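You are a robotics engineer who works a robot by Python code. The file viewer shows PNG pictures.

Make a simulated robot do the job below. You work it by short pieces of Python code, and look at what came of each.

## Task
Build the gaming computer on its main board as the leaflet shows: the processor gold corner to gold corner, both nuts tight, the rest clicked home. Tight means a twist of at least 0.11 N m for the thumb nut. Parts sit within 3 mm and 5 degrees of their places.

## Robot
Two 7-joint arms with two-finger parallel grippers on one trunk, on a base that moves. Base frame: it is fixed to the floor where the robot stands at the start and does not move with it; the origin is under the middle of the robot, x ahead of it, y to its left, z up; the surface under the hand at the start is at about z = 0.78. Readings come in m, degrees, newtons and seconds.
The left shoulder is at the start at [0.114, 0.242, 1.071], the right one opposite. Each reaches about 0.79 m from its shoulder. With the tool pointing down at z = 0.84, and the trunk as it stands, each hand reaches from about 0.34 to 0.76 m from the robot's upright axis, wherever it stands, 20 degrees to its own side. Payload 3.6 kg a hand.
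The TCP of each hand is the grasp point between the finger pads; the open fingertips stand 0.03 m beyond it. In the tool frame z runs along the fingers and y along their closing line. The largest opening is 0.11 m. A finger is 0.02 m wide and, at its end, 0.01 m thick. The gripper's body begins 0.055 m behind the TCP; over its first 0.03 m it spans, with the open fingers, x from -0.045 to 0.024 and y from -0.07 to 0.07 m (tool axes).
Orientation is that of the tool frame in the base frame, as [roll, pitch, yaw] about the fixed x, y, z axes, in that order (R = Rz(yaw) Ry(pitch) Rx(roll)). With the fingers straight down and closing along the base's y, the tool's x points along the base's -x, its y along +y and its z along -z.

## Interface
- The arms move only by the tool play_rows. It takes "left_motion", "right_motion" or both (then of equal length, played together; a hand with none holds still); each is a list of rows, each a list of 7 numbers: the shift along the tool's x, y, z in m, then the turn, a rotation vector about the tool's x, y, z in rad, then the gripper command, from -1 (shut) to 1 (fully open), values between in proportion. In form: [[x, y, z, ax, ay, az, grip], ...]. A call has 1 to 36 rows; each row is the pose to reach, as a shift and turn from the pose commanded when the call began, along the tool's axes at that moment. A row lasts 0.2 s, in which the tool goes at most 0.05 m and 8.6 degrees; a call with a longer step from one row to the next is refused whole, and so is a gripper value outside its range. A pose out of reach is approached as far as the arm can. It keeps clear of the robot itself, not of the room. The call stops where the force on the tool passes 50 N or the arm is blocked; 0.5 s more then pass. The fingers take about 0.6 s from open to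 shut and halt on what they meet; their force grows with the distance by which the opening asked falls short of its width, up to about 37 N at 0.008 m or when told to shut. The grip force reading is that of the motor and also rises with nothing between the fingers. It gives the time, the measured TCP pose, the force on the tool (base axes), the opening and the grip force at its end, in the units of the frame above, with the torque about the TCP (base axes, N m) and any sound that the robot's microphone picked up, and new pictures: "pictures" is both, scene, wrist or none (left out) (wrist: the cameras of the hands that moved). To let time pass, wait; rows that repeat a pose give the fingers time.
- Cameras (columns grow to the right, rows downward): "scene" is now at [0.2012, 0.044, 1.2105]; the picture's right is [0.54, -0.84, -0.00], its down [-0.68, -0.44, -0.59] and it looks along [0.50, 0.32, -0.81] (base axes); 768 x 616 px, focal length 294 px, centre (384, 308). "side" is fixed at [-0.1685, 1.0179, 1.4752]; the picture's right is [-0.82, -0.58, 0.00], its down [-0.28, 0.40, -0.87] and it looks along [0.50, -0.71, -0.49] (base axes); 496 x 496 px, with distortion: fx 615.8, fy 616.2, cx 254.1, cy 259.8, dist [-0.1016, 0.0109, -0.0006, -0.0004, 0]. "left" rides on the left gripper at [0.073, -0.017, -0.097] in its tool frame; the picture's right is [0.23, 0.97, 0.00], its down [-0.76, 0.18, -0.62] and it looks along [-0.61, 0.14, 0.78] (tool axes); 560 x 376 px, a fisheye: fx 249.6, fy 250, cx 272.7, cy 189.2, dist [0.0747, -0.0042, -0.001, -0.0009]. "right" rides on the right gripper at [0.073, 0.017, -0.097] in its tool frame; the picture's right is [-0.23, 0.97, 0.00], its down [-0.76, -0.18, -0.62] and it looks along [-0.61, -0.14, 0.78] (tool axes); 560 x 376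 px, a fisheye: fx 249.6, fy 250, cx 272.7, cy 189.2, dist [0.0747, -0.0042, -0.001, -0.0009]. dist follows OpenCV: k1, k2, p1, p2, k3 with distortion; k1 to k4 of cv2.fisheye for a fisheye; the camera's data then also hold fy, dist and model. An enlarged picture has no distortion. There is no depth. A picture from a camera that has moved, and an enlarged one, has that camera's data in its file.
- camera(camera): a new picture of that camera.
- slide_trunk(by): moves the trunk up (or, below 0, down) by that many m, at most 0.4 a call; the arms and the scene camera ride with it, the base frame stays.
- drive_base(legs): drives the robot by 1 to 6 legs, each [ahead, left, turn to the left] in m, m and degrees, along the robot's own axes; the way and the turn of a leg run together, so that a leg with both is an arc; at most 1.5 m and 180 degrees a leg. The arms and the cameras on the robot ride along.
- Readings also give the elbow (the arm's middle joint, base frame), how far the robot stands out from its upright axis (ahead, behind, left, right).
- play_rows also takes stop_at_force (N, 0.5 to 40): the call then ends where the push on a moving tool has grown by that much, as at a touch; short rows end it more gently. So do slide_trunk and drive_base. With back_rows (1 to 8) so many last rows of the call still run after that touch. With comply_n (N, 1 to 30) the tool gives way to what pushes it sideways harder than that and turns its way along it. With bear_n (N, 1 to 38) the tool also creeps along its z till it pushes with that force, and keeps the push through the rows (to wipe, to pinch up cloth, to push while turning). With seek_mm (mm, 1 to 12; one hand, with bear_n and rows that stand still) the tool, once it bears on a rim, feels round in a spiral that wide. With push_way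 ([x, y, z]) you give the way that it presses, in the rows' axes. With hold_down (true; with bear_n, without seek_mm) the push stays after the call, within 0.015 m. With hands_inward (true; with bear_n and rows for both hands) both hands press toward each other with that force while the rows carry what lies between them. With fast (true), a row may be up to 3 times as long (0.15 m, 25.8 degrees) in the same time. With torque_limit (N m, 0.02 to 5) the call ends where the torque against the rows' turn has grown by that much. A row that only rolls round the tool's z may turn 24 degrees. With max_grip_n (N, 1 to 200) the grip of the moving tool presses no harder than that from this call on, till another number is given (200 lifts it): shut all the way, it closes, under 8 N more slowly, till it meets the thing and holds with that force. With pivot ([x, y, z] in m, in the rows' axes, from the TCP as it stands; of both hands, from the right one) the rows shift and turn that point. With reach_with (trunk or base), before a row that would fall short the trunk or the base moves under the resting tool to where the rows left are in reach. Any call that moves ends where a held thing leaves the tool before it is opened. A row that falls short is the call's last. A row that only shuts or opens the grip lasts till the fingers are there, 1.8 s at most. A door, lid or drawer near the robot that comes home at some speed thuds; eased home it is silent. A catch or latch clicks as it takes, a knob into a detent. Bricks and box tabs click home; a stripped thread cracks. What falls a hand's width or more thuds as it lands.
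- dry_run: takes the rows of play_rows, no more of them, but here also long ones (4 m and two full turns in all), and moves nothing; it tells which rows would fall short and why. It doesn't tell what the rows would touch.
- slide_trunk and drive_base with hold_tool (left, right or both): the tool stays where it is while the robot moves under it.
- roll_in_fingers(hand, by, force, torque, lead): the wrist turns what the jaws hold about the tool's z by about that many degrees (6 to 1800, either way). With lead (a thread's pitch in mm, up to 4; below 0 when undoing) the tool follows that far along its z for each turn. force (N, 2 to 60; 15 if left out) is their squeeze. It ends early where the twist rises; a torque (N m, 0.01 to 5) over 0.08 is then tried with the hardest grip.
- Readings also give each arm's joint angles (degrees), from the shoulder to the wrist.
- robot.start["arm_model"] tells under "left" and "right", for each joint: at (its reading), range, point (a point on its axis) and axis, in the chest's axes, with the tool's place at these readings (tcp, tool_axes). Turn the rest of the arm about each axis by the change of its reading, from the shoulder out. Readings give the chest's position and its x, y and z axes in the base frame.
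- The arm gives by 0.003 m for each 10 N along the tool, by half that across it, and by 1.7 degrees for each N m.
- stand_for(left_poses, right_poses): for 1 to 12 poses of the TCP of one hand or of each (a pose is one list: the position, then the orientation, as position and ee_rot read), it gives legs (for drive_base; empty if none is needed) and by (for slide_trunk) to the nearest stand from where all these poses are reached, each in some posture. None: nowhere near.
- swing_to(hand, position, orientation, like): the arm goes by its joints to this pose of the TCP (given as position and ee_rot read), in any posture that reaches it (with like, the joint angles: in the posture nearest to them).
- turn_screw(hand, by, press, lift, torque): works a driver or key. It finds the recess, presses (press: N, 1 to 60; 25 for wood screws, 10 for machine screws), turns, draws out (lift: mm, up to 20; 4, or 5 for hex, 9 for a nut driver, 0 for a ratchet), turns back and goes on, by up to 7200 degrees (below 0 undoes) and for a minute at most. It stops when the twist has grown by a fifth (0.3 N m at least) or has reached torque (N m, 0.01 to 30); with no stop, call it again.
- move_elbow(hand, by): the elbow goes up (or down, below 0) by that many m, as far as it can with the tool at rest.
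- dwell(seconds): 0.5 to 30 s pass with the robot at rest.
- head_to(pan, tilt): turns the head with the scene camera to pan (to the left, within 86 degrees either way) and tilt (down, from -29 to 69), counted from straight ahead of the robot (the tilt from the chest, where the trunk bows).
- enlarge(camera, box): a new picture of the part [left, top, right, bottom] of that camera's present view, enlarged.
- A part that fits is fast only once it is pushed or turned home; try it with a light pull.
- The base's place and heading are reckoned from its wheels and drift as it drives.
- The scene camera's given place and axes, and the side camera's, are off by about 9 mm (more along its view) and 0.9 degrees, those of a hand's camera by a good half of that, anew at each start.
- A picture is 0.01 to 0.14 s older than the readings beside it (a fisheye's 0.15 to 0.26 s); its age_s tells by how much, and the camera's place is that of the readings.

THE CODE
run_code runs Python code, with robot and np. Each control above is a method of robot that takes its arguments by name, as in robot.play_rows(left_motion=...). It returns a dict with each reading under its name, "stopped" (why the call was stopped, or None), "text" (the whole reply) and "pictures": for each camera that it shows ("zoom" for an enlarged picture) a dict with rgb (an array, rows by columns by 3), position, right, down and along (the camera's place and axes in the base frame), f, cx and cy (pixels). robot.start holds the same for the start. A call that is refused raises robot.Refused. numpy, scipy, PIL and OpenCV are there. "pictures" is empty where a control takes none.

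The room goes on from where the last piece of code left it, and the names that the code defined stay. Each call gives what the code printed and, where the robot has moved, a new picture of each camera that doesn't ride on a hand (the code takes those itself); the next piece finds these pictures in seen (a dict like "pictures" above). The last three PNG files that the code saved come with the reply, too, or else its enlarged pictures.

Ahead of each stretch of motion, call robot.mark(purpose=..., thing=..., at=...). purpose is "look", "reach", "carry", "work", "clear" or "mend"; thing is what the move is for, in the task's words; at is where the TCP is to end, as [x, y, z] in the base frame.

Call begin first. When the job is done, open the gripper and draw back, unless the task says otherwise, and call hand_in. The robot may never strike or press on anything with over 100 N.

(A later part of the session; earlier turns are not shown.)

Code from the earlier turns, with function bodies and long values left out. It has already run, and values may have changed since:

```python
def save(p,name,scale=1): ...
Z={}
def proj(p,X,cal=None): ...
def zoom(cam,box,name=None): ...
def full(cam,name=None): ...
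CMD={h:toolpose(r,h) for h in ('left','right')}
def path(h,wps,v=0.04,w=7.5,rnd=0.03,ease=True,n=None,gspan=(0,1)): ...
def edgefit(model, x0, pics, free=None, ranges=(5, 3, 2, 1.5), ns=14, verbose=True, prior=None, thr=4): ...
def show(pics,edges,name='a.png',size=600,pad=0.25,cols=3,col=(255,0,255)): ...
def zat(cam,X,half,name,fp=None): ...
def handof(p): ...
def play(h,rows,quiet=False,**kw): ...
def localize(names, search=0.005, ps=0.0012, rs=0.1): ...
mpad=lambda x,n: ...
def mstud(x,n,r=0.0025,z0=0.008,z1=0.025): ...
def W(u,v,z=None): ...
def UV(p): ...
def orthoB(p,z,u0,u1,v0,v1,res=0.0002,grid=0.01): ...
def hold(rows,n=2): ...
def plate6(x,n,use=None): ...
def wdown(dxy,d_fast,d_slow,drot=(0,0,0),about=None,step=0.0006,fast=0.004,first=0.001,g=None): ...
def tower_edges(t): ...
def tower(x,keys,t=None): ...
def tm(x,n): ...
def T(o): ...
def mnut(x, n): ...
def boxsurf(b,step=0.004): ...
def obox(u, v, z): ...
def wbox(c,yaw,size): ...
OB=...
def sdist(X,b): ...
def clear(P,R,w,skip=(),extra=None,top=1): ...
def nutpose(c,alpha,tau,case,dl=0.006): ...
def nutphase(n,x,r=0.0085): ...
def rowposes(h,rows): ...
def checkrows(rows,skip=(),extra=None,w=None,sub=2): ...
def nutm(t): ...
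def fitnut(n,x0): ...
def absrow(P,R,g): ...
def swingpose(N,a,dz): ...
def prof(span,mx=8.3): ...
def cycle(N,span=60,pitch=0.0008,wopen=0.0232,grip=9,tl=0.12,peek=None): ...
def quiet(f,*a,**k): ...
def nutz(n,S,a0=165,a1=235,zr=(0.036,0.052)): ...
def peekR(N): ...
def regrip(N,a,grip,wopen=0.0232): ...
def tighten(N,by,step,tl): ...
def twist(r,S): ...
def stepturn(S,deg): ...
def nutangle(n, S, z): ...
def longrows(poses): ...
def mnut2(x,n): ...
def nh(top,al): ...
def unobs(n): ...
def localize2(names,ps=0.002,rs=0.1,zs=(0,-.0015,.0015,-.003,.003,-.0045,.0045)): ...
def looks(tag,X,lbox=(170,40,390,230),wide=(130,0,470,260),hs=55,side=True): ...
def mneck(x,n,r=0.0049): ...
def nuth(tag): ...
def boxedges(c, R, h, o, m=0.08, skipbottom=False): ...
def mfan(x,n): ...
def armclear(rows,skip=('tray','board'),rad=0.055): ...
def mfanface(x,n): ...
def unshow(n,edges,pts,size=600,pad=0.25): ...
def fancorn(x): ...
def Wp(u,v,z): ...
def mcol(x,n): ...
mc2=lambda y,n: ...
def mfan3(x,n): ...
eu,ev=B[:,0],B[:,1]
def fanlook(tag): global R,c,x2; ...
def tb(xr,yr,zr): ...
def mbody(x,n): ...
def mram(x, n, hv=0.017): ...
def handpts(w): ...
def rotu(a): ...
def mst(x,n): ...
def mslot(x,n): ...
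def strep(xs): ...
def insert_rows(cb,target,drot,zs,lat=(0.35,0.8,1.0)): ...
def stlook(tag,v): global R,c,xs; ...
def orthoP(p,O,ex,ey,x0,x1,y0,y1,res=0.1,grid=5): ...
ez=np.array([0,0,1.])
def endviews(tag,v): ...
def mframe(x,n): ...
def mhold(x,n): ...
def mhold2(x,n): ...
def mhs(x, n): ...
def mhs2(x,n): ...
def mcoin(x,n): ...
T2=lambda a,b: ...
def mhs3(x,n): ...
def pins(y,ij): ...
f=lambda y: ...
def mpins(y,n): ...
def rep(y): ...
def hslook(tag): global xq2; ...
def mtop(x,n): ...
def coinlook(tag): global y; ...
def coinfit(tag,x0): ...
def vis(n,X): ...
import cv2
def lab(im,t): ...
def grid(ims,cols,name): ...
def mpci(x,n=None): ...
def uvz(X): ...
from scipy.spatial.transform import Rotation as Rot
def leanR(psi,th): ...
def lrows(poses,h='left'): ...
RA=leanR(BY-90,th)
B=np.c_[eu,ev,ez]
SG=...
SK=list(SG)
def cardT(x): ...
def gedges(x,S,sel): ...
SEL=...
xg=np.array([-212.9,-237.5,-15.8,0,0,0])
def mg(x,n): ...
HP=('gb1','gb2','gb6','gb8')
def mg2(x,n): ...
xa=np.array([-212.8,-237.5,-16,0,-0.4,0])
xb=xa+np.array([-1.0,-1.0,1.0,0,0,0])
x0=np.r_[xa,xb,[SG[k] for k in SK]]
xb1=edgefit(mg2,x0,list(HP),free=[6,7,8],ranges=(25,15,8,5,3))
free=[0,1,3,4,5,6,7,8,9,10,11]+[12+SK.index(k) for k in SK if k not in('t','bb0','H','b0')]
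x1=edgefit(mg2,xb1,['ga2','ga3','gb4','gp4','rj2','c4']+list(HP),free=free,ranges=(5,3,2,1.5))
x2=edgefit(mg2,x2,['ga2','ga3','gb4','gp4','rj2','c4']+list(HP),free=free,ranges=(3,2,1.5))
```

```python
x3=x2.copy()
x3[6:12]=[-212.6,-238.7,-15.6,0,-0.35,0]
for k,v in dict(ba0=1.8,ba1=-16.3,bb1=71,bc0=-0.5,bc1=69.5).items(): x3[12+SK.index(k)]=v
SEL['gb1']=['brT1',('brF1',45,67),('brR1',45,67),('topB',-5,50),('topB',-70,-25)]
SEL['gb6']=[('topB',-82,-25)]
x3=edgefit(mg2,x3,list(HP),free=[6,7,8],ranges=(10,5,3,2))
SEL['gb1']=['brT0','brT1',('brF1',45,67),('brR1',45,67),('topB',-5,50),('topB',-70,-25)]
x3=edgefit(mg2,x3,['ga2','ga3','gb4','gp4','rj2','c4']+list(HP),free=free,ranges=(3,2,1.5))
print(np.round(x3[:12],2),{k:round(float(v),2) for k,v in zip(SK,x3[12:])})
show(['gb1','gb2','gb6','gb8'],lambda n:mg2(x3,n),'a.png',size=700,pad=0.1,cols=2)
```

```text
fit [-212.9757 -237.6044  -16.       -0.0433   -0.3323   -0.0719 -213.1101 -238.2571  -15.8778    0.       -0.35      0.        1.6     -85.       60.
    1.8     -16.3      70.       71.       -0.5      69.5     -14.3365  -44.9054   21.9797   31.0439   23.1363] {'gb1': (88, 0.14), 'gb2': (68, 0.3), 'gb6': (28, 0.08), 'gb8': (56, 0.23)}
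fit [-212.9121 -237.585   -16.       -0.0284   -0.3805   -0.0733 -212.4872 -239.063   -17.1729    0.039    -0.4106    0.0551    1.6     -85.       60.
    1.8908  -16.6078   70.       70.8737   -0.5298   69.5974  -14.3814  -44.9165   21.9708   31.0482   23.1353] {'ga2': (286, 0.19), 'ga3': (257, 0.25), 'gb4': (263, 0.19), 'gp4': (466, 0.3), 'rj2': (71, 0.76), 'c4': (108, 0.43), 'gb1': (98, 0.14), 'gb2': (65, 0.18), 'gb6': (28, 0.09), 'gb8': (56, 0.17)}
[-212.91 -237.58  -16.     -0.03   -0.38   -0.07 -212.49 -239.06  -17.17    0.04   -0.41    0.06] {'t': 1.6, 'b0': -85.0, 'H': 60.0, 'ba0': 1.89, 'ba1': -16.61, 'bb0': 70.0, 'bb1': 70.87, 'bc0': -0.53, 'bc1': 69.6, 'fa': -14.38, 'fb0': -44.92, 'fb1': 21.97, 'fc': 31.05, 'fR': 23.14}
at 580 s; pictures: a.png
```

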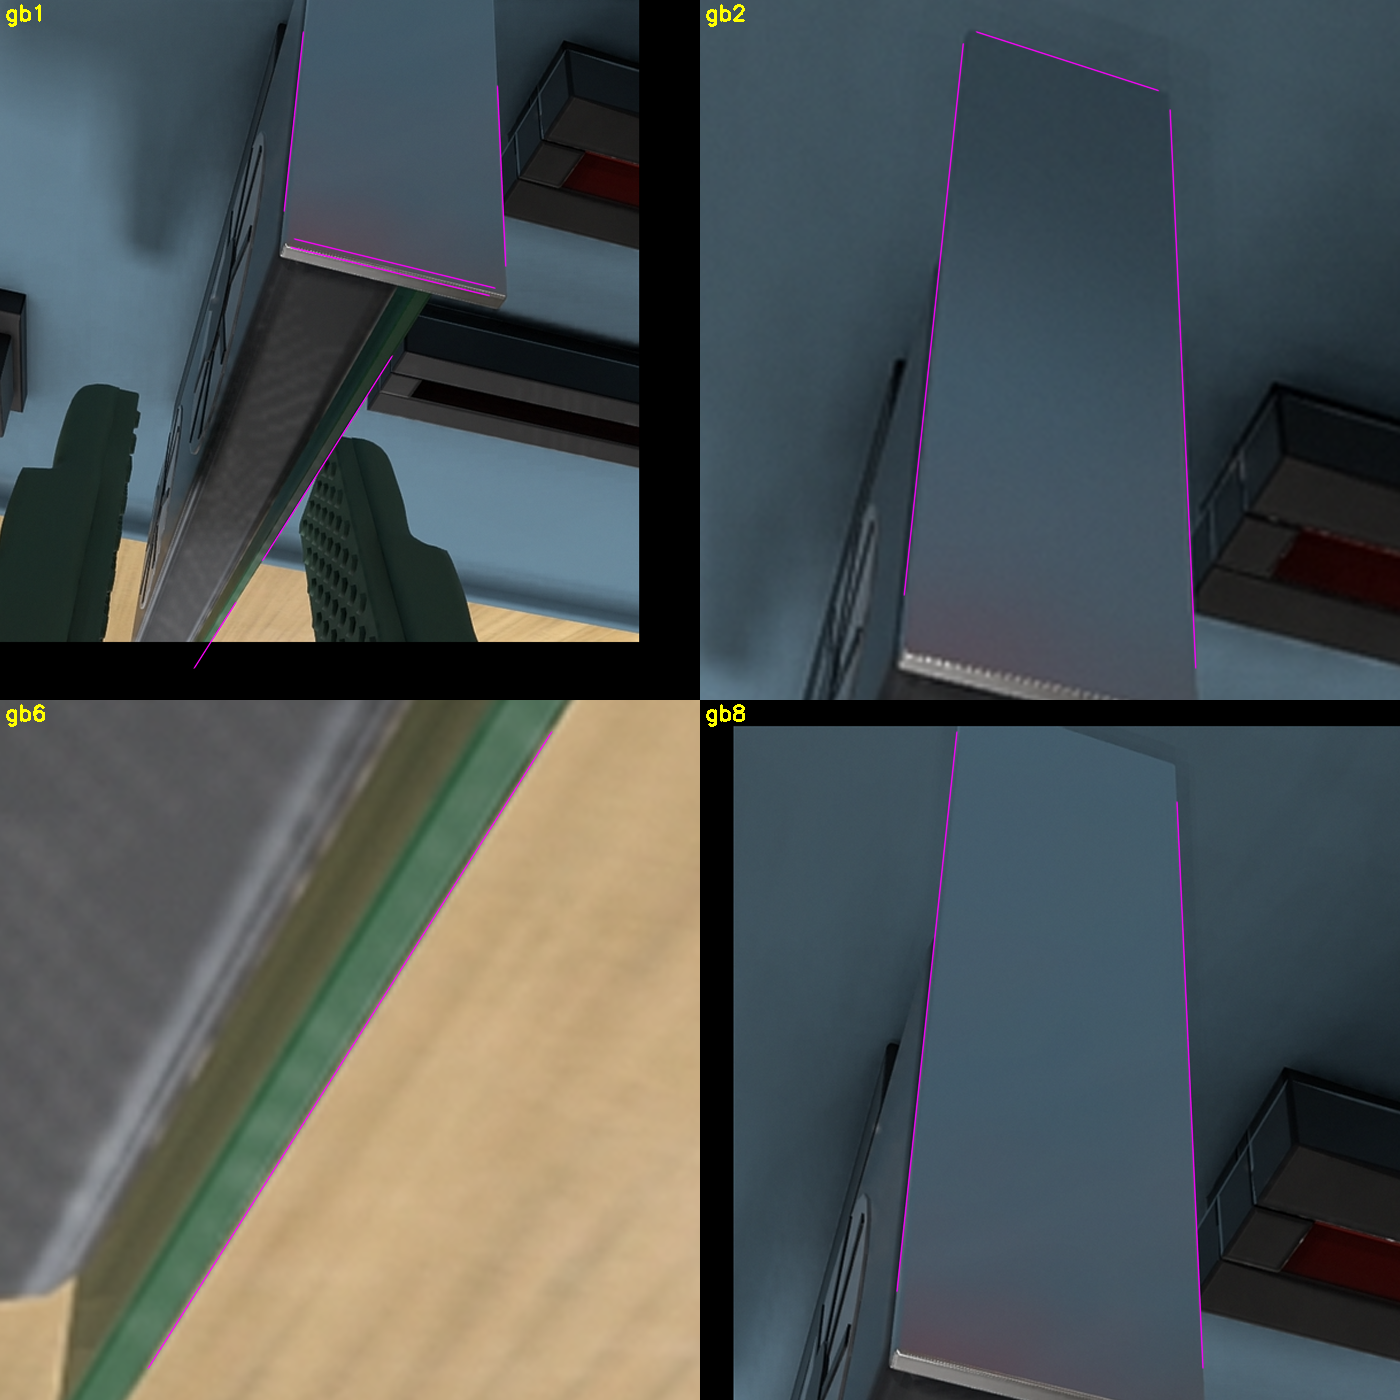

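```python
def crop(n,c,h,s):
    im=Z[n]['rgb']; M=np.array([[s,0,-(c[0]-h)*s],[0,s,-(c[1]-h)*s]],float)
    o=cv2.warpAffine(im,M,(int(2*h*s),int(2*h*s)),flags=cv2.INTER_CUBIC)
    o=np.ascontiguousarray((255*(o/255.)**0.6).astype(np.uint8))
    for t in range(int(c[0]-h)//5*5+5,int(c[0]+h),5):
        X=int((t-(c[0]-h))*s); cv2.line(o,(X,0),(X,8),(255,255,0),1); cv2.putText(o,str(t),(X-12,20),cv2.FONT_HERSHEY_SIMPLEX,0.35,(255,255,0),1)
    for t in range(int(c[1]-h)//5*5+5,int(c[1]+h),5):
        Y=int((t-(c[1]-h))*s); cv2.line(o,(0,Y),(8,Y),(255,255,0),1); cv2.putText(o,str(t),(10,Y+4),cv2.FONT_HERSHEY_SIMPLEX,0.35,(255,255,0),1)
    return o
grid([crop('gb1',(255,220),20,12),crop('gb1',(438,262),20,12),crop('gb2',(264,114),20,12),crop('gb2',(316,128),20,12),crop('gb2',(205,430),20,12),crop('gb2',(250,280),20,12)],3,'a.png')
Q=cardT(x3[6:12]); S=dict(zip(SK,x3[12:]))
for a in (S['ba1'],S['ba0']):
    for b in (71,70): print(a,b,proj(Z['gb1'],Q(a,b,69.5)))
    print(proj(Z['gb2'],Q(a,71,-0.5)))
print(proj(Z['gb2'],Q(0.8,-85,60)))
```

```text
-16.60780170311583 71 [249.2824 204.5871]
-16.60780170311583 70 [246.1991 213.139 ]
[262.4494 109.8855]
1.890760626918506 71 [445.54   252.6979]
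1.890760626918506 70 [439.8585 260.2764]
[317.2606 127.5713]
[210.1451 433.2697]
at 580 s; pictures: a.png
```

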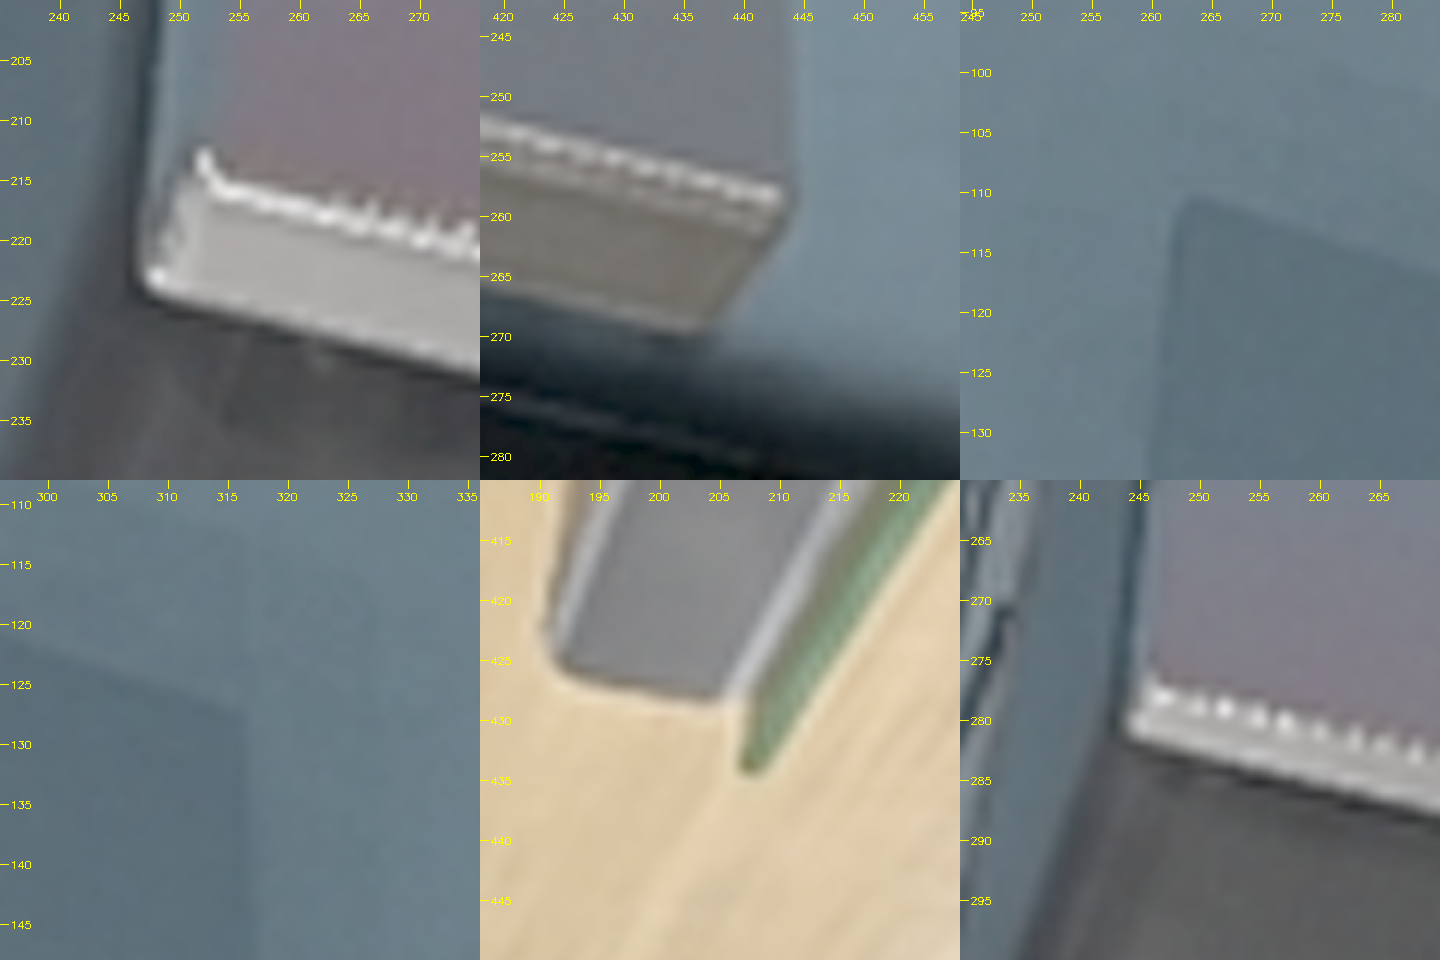

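```python
_g0=gedges
def gedges2(x,S,sel):
    E=_g0(x,S,[s for s in sel if s!='topE']); Q=cardT(x)
    if 'topE' in sel: E.append((Q(0.35,S['b0'],S['H']),Q(-0.35,S['b0'],S['H'])))
    return E
def mg2(x,n): return gedges2(x[6:12] if n in HP else x[:6],dict(zip(SK,x[12:])),SEL[n])
x4=x3.copy(); x4[8]+=2.4; x4[7]+=0.9; x4[6]-=0.5; x4[12+SK.index('bb1')]=71.2
SEL['gb1']=['brT0',('brF0',50,67),('brR1',45,67),('topB',-5,50),('topB',-70,-25)]
SEL['gb2']=['brB1',('brF0',2,30),('brR1',2,66)]
SEL['gb6']=[('topB',-82,-25),'topE']
SEL['gb8']=[('brF0',5,30),('brR1',5,66),'brT0']
print(proj(Z['gb1'],cardT(x4[6:12])(-16.6,70,69.6)))
x4=edgefit(mg2,x4,list(HP),free=[6,7,8],ranges=(6,4,3,2))
print(proj(Z['gb1'],cardT(x4[6:12])(-16.6,70,69.6)))
free=[0,1,3,4,5,6,7,8,9,10,11]+[12+SK.index(k) for k in SK if k not in('t','bb0','H','b0','bb1')]
x4=edgefit(mg2,x4,['ga2','ga3','gb4','gp4','rj2','c4']+list(HP),free=free,ranges=(3,2,1.5))
print(np.round(x4[:12],2),{k:round(float(v),2) for k,v in zip(SK,x4[12:])})
show(['gb1','gb2','gb6','gb8'],lambda n:mg2(x4,n),'a.png',size=600,pad=0.1,cols=2)
```

```text
[241.382  225.5039]
fit [-212.9121 -237.585   -16.       -0.0284   -0.3805   -0.0733 -212.1489 -239.9504  -16.8593    0.039    -0.4106    0.0551    1.6     -85.       60.
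    1.8908  -16.6078   70.       71.2      -0.5298   69.5974  -14.3814  -44.9165   21.9708   31.0482   23.1353] {'gb1': (90, 0.2), 'gb2': (53, 0.18), 'gb6': (7, 1.72), 'gb8': (68, 0.15)}
[246.8962 224.8435]
fit [-213.1717 -237.599   -16.       -0.0541   -0.1701   -0.0641 -213.1535 -238.6785  -15.5833    0.0369   -0.4125   -0.0153    1.6     -85.       60.
    2.0295  -15.9488   70.       71.2      -0.2426   69.6563  -14.2012  -44.9144   21.9712   31.0283   23.1339] {'ga2': (285, 0.21), 'ga3': (256, 0.22), 'gb4': (262, 0.2), 'gp4': (444, 0.3), 'rj2': (65, 0.97), 'c4': (95, 0.72), 'gb1': (105, 0.15), 'gb2': (63, 0.15), 'gb6': (28, 0.08), 'gb8': (68, 0.15)}
[-213.17 -237.6   -16.     -0.05   -0.17   -0.06 -213.15 -238.68  -15.58    0.04   -0.41   -0.02] {'t': 1.6, 'b0': -85.0, 'H': 60.0, 'ba0': 2.03, 'ba1': -15.95, 'bb0': 70.0, 'bb1': 71.2, 'bc0': -0.24, 'bc1': 69.66, 'fa': -14.2, 'fb0': -44.91, 'fb1': 21.97, 'fc': 31.03, 'fR': 23.13}
at 580 s; pictures: a.png
```

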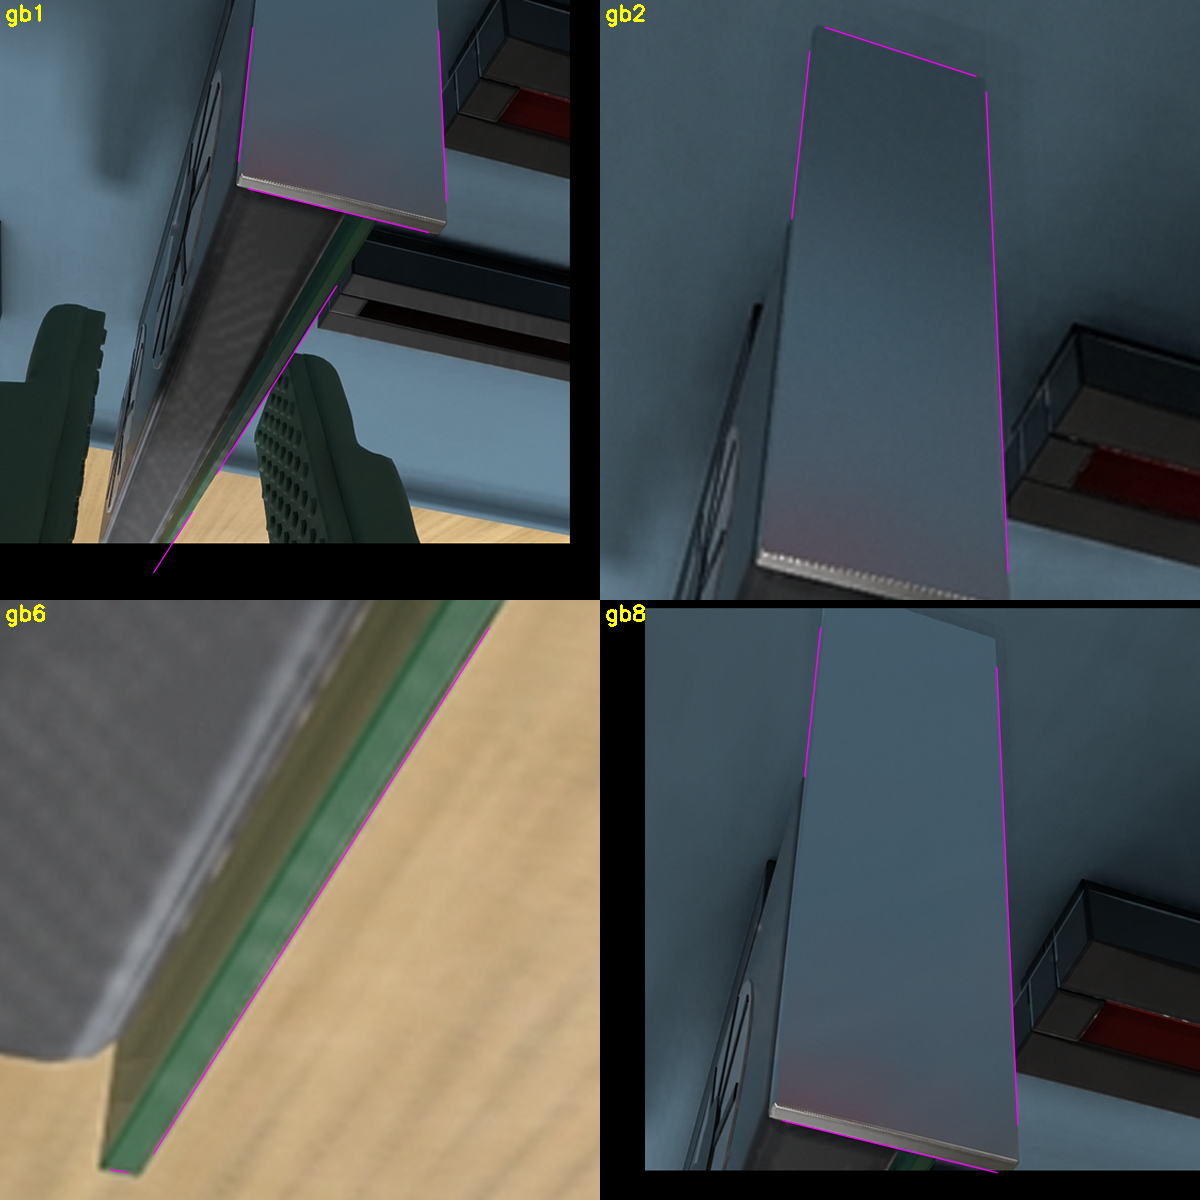

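```python
SG=dict(zip(SK,x4[12:]))
Ph=Wp(-220.9,-228.1,50.9); Rh=handof(Z['gb1'])[1]
CMD['left']=(Ph.copy(),RA.copy())
Pt=Ph+eu*0.0005
robot.mark(purpose='reach',thing='graphics card',at=list(map(float,Pt)))
rows=lrows([(Pt,RA,-1)]*4)
r=play('left',rows)
def gshots(t):
    zoom('left',(215,40,385,210),t+'1'); zoom('left',(130,0,470,260),t+'2'); zoom('left',(225,150,325,250),t+'6'); zoom('left',(270,0,380,110),t+'8')
    for k in '1268': SEL[t+k]=SEL['gb'+k]
gshots('gc')
def mg1(x,n): return gedges2(x,SG,SEL[n])
xc=edgefit(mg1,x4[6:12],['gc1','gc2','gc6','gc8'],free=[0,1,2],ranges=(10,6,3))
xc=edgefit(mg1,xc,['gc1','gc2','gc6','gc8'],ranges=(4,3,2,1.5))
def cardpose(x): return Wp(*x[:3]),B@Rot.from_rotvec(np.radians(x[3:6])).as_matrix()
def inhand(x,p):
    P,R=handof(p); O,Rc=cardpose(x)
    return R.T@(O-P),R.T@Rc
GT,GRt=inhand(xc,Z['gc1'])
print('card in hand (board axes at RA)',np.round(B.T@RA@GT*1000,2),np.round(np.degrees(Rot.from_matrix(B.T@RA@GRt).as_rotvec()),2))
show(['gc1','gc2','gc6','gc8'],lambda n:mg1(xc,n),'a.png',size=600,pad=0.1,cols=2)
```

```text
t 580.8 stop: None | pos [0.4117, 0.1206, 0.8632] rot [179.9, 28.0, 93.1] F [-0.8, -0.1, -0.6] T [-0.01, -0.01, 0.01] w 0.0142 gf 36.9 q [70.0, 51.5, -60.4, 132.0, 108.5, -92.2, 13.7]
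    left joints allow a turn about the tool's z of: [220.0, -160.0] / left_mean force: [-0.21, 0.03, 0.19]
    cmd [0.4111 0.123  0.863 ] meas-cmd mm [ 0.6 -2.4  0.2] deg [ 0.   -0.09 -0.05]
fit [-213.2542 -238.4969  -15.8173    0.0369   -0.4125   -0.0153] {'gc1': (110, 0.35), 'gc2': (61, 0.63), 'gc6': (28, 0.31), 'gc8': (54, 0.62)}
fit [-213.6605 -238.4611  -15.9241    0.0614    0.043     0.0226] {'gc1': (96, 0.15), 'gc2': (59, 0.16), 'gc6': (28, 0.05), 'gc8': (68, 0.17)}
card in hand (board axes at RA) [  6.81  -9.29 -67.79] [-0.01  0.08  0.03]
at 581 s; pictures: scene, side, a.png
```

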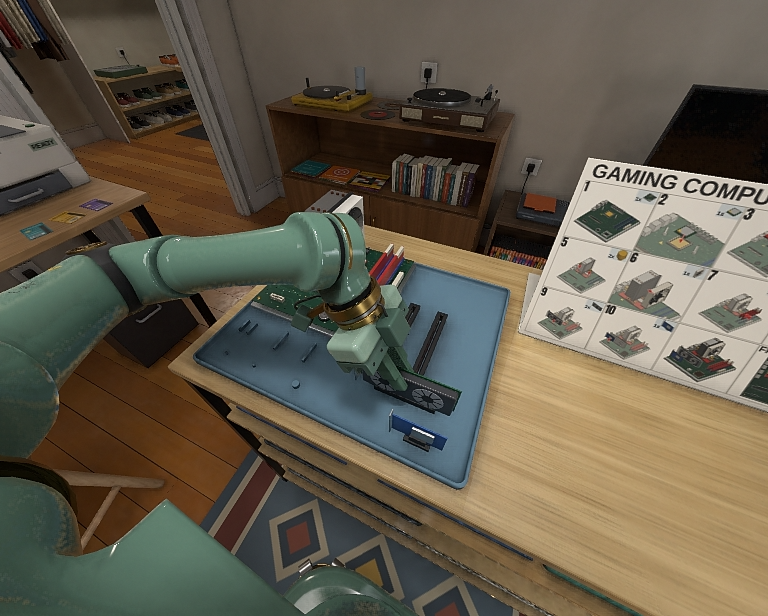

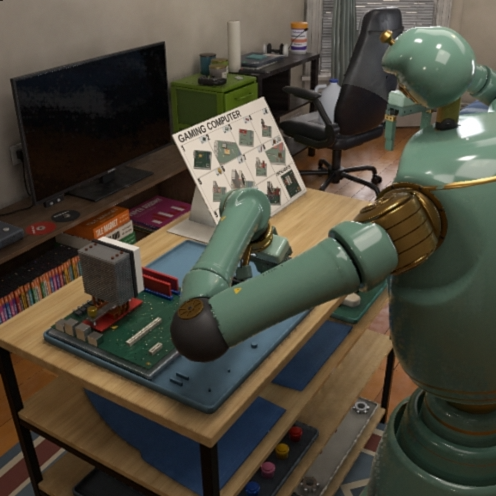

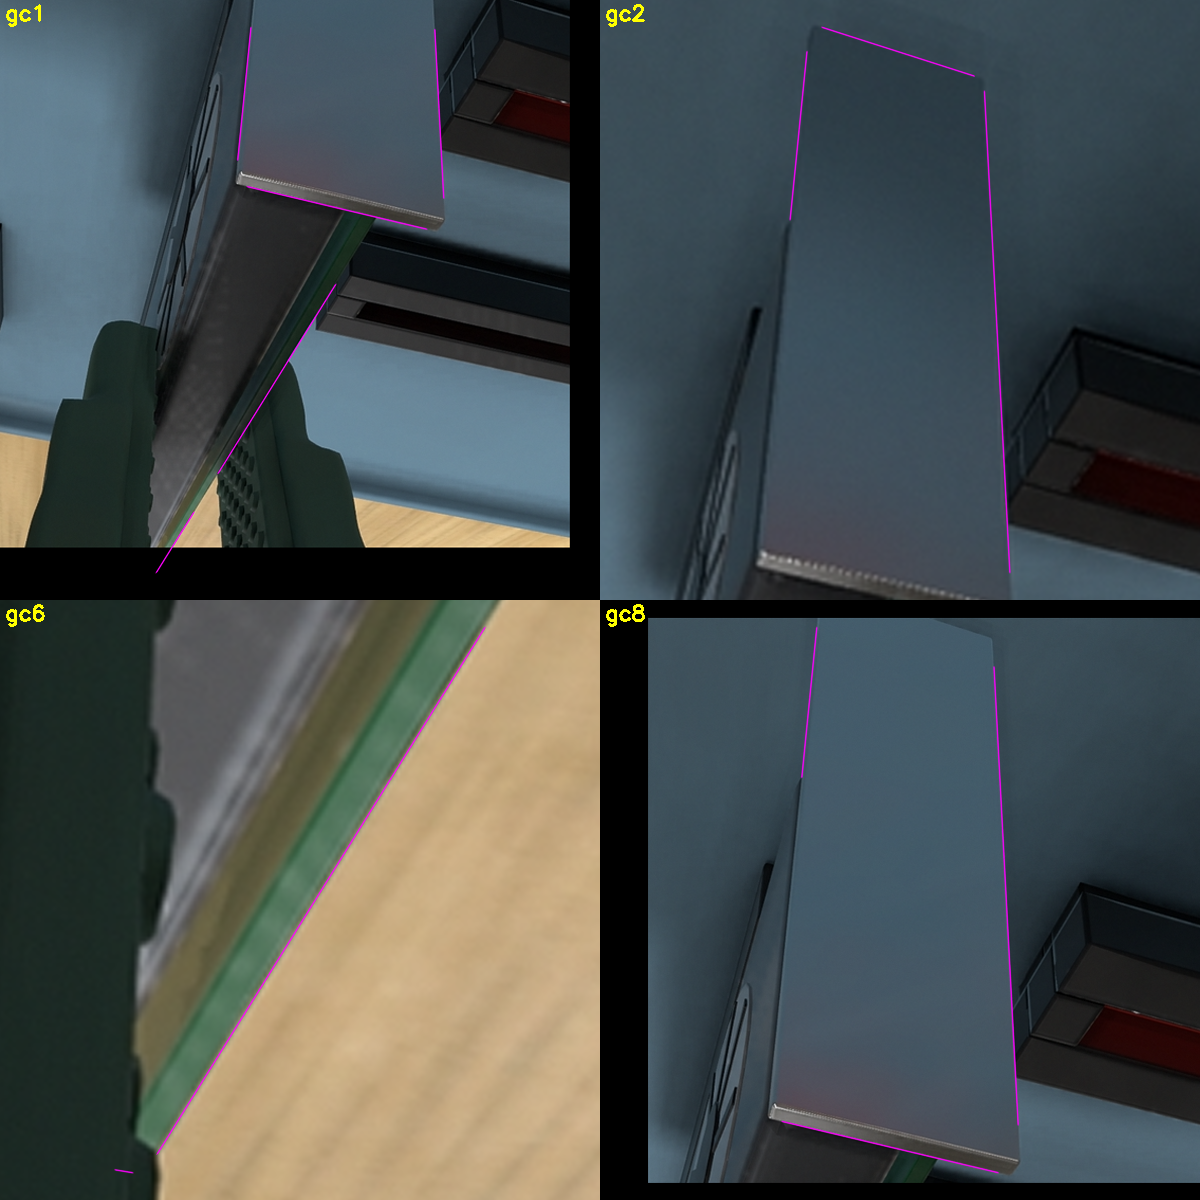

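```python
for k in ('gpu','gpub'): OB.pop(k,None)
OB['pci1']=obox((-97.1,-88.9),(-30.8,60.8),(0,8)); OB['pci2']=obox((-149.1,-140.9),(31.7,60.3),(0,8))
print(OB['pci1'])
def boxpts(a,b,c,step=4):
    g=[np.linspace(l,h,max(2,int((h-l)/step)+1)) for l,h in (a,b,c)]
    P=np.array(np.meshgrid(*g)).reshape(3,-1).T
    return P
GP=np.vstack([boxpts((-0.8,0.8),(-85,70),(0,60)),boxpts((-0.8,0.8),(-42.5,42.5),(-8,0)),boxpts((-14.3,-0.8),(-82,58),(4,58)),boxpts((-16,2),(70,71.2),(-0.5,70))])/1000
def heldcheck(rows,pts,T,Rt,skip=()):
    P0,R0=CMD['left']; best={}
    prev=np.zeros(6)
    for i,rw in enumerate(rows):
        for f in (0.33,0.66,1):
            a=prev+(np.array(rw[:6])-prev)*f
            P=P0+R0@a[:3]; R=R0@Rot.from_rotvec(a[3:6]).as_matrix()
            X=P+(R@(T[:,None]+Rt@pts.T)).T
            for k,(c,Rk,h) in OB.items():
                if k in skip: continue
                q=np.abs((X-c)@Rk)-h
                d=(np.linalg.norm(np.maximum(q,0),axis=1)+np.minimum(q.max(1),0)).min()*1000
                if k not in best or d<best[k][0]: best[k]=(round(float(d),1),round(i+f,1))
        prev=np.array(rw[:6])
    print('held nearest',sorted([(v,k) for k,v in best.items()])[:6])
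P0,R0=CMD['left']
Phov=Wp(-93,15,23)-RA@GT
print(uvz(Phov))
wps=[(P0+ez*0.03,RA,-1),(Wp(-216,-218,118),RA,-1),(Wp(-150,-70,128),RA,-1),(Wp(-108,24.3,122),RA,-1),(Phov+ez*0.012,RA,-1),(Phov,RA,-1)]
rows=path('left',wps,v=0.022,rnd=0.025)
print(len(rows)); checkrows(rows,skip=('holder','board')); heldcheck(rows,GP,GT,GRt,skip=('tray',)); armclear(rows)
for rw in rows: print(np.round(uvz(P0+R0@np.array(rw[:3])),1))
print(robot.dry_run(left_motion=rows)['text'])
```

```text
(array([0.5247, 0.3728, 0.8161]), array([[ 0.9984, -0.0558,  0.    ],
       [ 0.0558,  0.9984,  0.    ],
       [ 0.    ,  0.    ,  1.    ]]), array([0.0041, 0.0458, 0.004 ]))
[-99.8119  24.2855  90.7883]
19
19 rows; nearest: [((11.5, 'body', 'fins'), 19.0), ((38.1, 'fingers', 'wifib'), 0.5), ((40.8, 'tips', 'wifib'), 1.5), ((45.7, 'body', 'collar'), 12.5)]
held nearest [((7.0, 19), 'pci1'), ((15.0, 19), 'board'), ((26.9, 1.7), 'ram1h'), ((26.9, 1.7), 'ram2h'), ((30.4, 9.7), 'hs'), ((34.6, 19), 'holder')]
arm nearest (103, 'fins', 18) end q [  73.   70.  -49.   92.  141. -110.  -32.] elbow [0.233 0.528 1.023]
[-220.4 -228.1   57.4]
[-220.3 -227.9   72.6]
[-218.9 -224.6   93.6]
[-215.2 -216.3  112. ]
[-208.6 -201.4  118.8]
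[-200.  -182.1  120.4]
[-191.2 -162.4  121.8]
[-182.4 -142.7  123.1]
[-173.7 -123.   124.4]
[-164.9 -103.3  125.7]
[-156.1  -83.6  127. ]
[-147.3  -63.9  127.2]
[-138.5  -44.2  126.4]
[-129.8  -24.5  125.1]
[-121.    -4.8  123.9]
[-112.8   12.9  122. ]
[-103.6   24.3  111.6]
[-99.8  24.3  97.3]
[-99.8  24.3  90.8]
every row is in reach
at 581 s; pictures: scene, side
```

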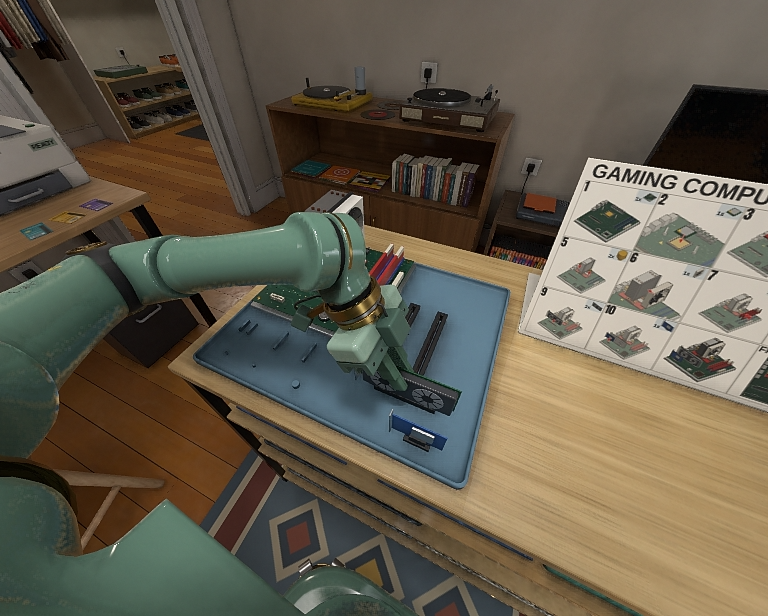

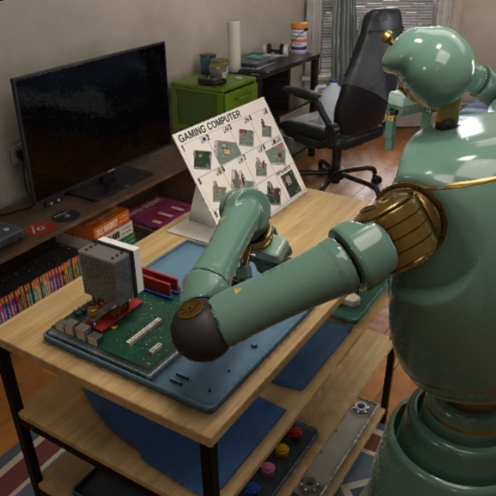

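```python
robot.mark(purpose='carry',thing='graphics card',at=list(map(float,Phov)))
rows=path('left',wps,v=0.019,rnd=0.025)
print(len(rows),np.round(rows[0],4))
r=play('left',hold(rows,2))
gshots('gd')
fp=full('left','gd0'); save(fp,'a.png',2)
zoom('left',(100,20,300,220),'gd7'); zoom('left',(330,60,530,260),'gd9')
zat('scene',Wp(-105,10,30),62,'gd3'); zat('side',Wp(-105,30,30),45,'gd4')
grid([Z[n]['rgb'] for n in ['gd7','gd2','gd9']],3,'b.png')
grid([Z[n]['rgb'] for n in ['gd3','gd4']],2,'c.png')
```

```text
22 [-0.0026 -0.     -0.0049 -0.     -0.      0.     -1.    ]
t 585.7 stop: None | pos [0.5178, 0.3816, 0.9032] rot [179.8, 27.9, 93.2] F [-0.2, 0.6, -2.3] T [0.01, 0.0, 0.02] w 0.0142 gf 37.3 q [72.9, 69.7, -49.5, 91.8, 140.4, -108.8, -32.3]
    left joints allow a turn about the tool's z of: [180.0, -210.0] / left_mean force: [0.32, 0.17, -1.9]
    cmd [0.5174 0.3817 0.9029] meas-cmd mm [ 0.4 -0.1  0.3] deg [ 0.11 -0.17  0.09]
at 586 s; pictures: scene, side, a.png, b.png, c.png
```

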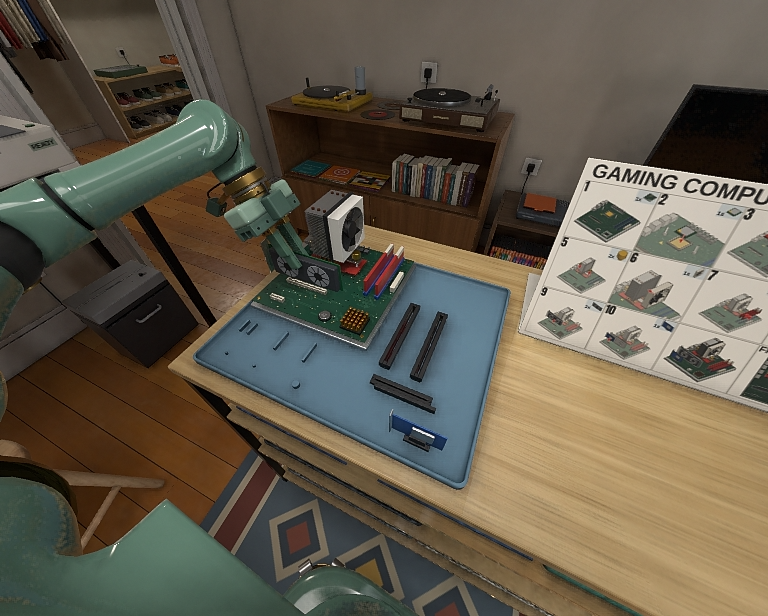

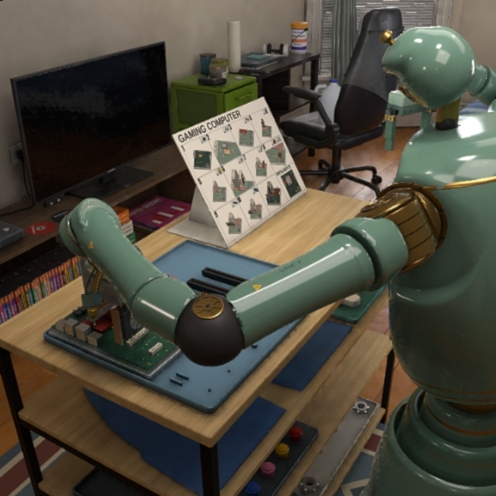

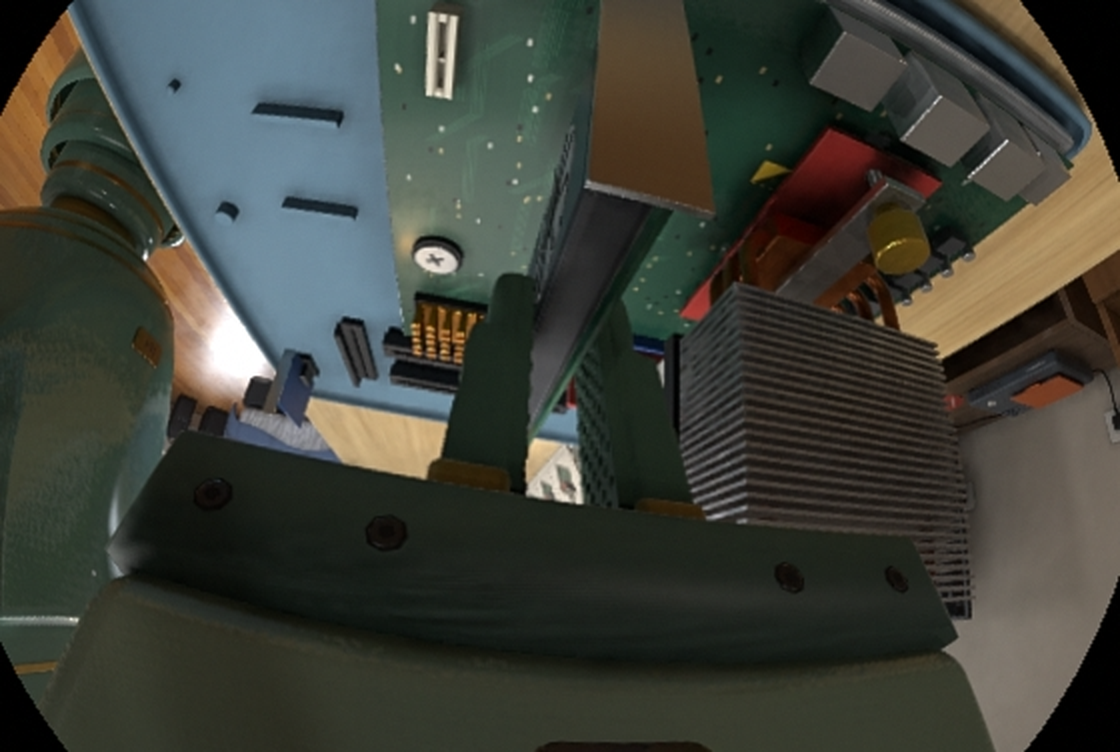

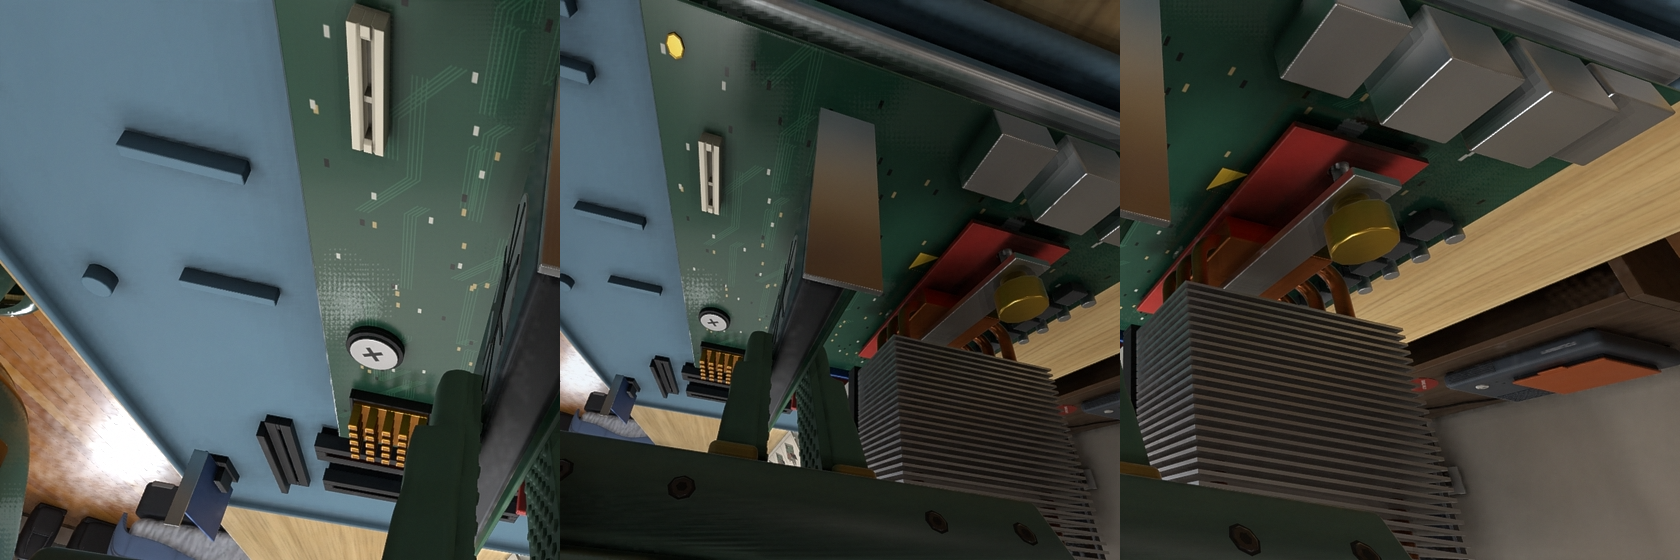

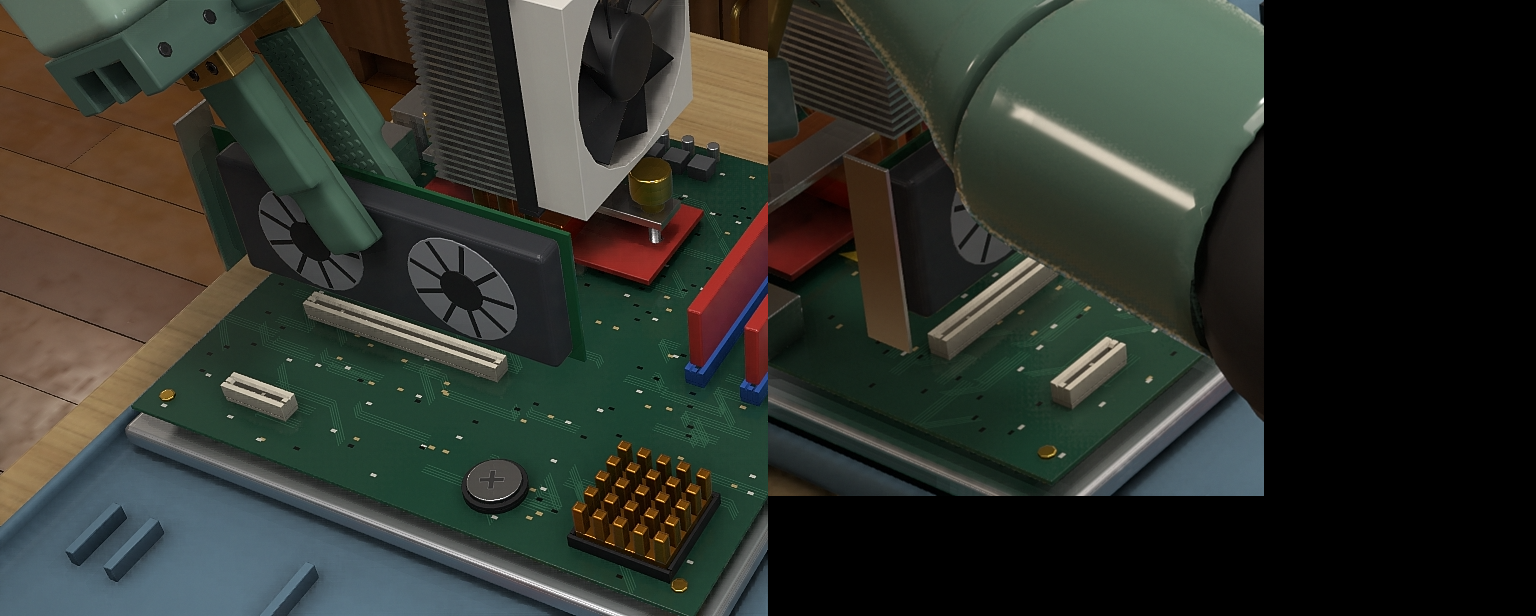

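```python
zat('scene',Wp(-100,55,40),32,'gd5'); zat('scene',Wp(-100,-35,40),32,'gda')
localize(['gd1','gd2','gd6','gd7','gd8','gd9'])
localize(['gd3','gd5','gda'])
localize(['gd4'])
Ph,Rh=handof(Z['gd1'])
print('hand',uvz(Ph),'cmd',uvz(CMD['left'][0]),np.degrees(Rot.from_matrix(B.T@Rh@RA.T@B).as_rotvec()))
def xof(O,Rc): return np.r_[uvz(O),np.degrees(Rot.from_matrix(B.T@Rc).as_rotvec())]
xp=xof(Ph+Rh@GT,Rh@GRt); print('pred',xp)
SEL['gd6']=[('topB',-80,-25)]
SEL['gd5']=[('brF1',2,66),('fan1',255,330)]
SEL['gda']=[('topB',-82,-10),('endB',2,58),('fan0',150,390)]
SEL['gd4']=[('brF1',2,66),('brR1',2,66),'brB1','brT0']
xh=edgefit(mg1,xp,['gd1','gd2','gd6','gd8'],ranges=(6,4,3,2,1.5))
xs=edgefit(mg1,xp,['gd5','gda','gd4'],ranges=(4,3,2,1.5))
xd=edgefit(mg1,xh,['gd1','gd2','gd6','gd8','gd5','gda','gd4'],ranges=(3,2,1.5))
show(['gd1','gd2','gd6','gd5','gda','gd4'],lambda n:mg1(xd,n),'a.png',size=600,pad=0.2,cols=3)
```

```text
gd1 29 matched 28 shift mm [0.51 2.12]
gd2 34 matched 34 shift mm [0.59 2.03]
gd6 no specks
gd7 21 matched 20 shift mm [0.58 2.06]
gd8 7 matched 5 shift mm [0.5  1.85]
gd9 12 matched 5 shift mm [-0.06  1.43]
localized ['gd1', 'gd2', 'gd6', 'gd7', 'gd8', 'gd9'] [ 1.63 -1.06 -0.28] [ 0.074 -0.201 -0.069] rms 0.14
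gd3 49 matched 48 shift mm [0.68 0.56]
gd5 13 matched 13 shift mm [0.79 0.56]
gda 29 matched 29 shift mm [0.7  0.53]
localized ['gd3', 'gd5', 'gda'] [-0.61 -0.53  0.4 ] [-0.001  0.044  0.063] rms 0.08
gd4 12 matched 12 shift mm [0.81 0.1 ]
localized ['gd4'] [-0.5   0.07 -0.13] [0.003 0.003 0.076] rms 0.07
hand [-97.6899  24.4005  90.5276] cmd [-99.8119  24.2855  90.7883] [ 0.1798  0.0336 -0.0988]
pred [-90.9336  15.3161  22.7065   0.1697   0.1145  -0.0666]
fit [-90.4533  15.3247  22.5566   0.2567  -0.3027   0.0252] {'gd1': (94, 0.28), 'gd2': (70, 0.23), 'gd6': (27, 0.2), 'gd8': (52, 0.37)}
fit [-91.1073  15.6203  23.2382   0.1636   0.232    0.0907] {'gd5': (95, 0.25), 'gda': (255, 0.2), 'gd4': (79, 0.27)}
fit [-91.0223  15.4478  23.2486   0.0227   0.0071  -0.0483] {'gd1': (94, 0.42), 'gd2': (67, 0.26), 'gd6': (24, 0.47), 'gd8': (62, 0.25), 'gd5': (94, 0.37), 'gda': (256, 0.31), 'gd4': (81, 0.25)}
at 586 s; pictures: a.png
```

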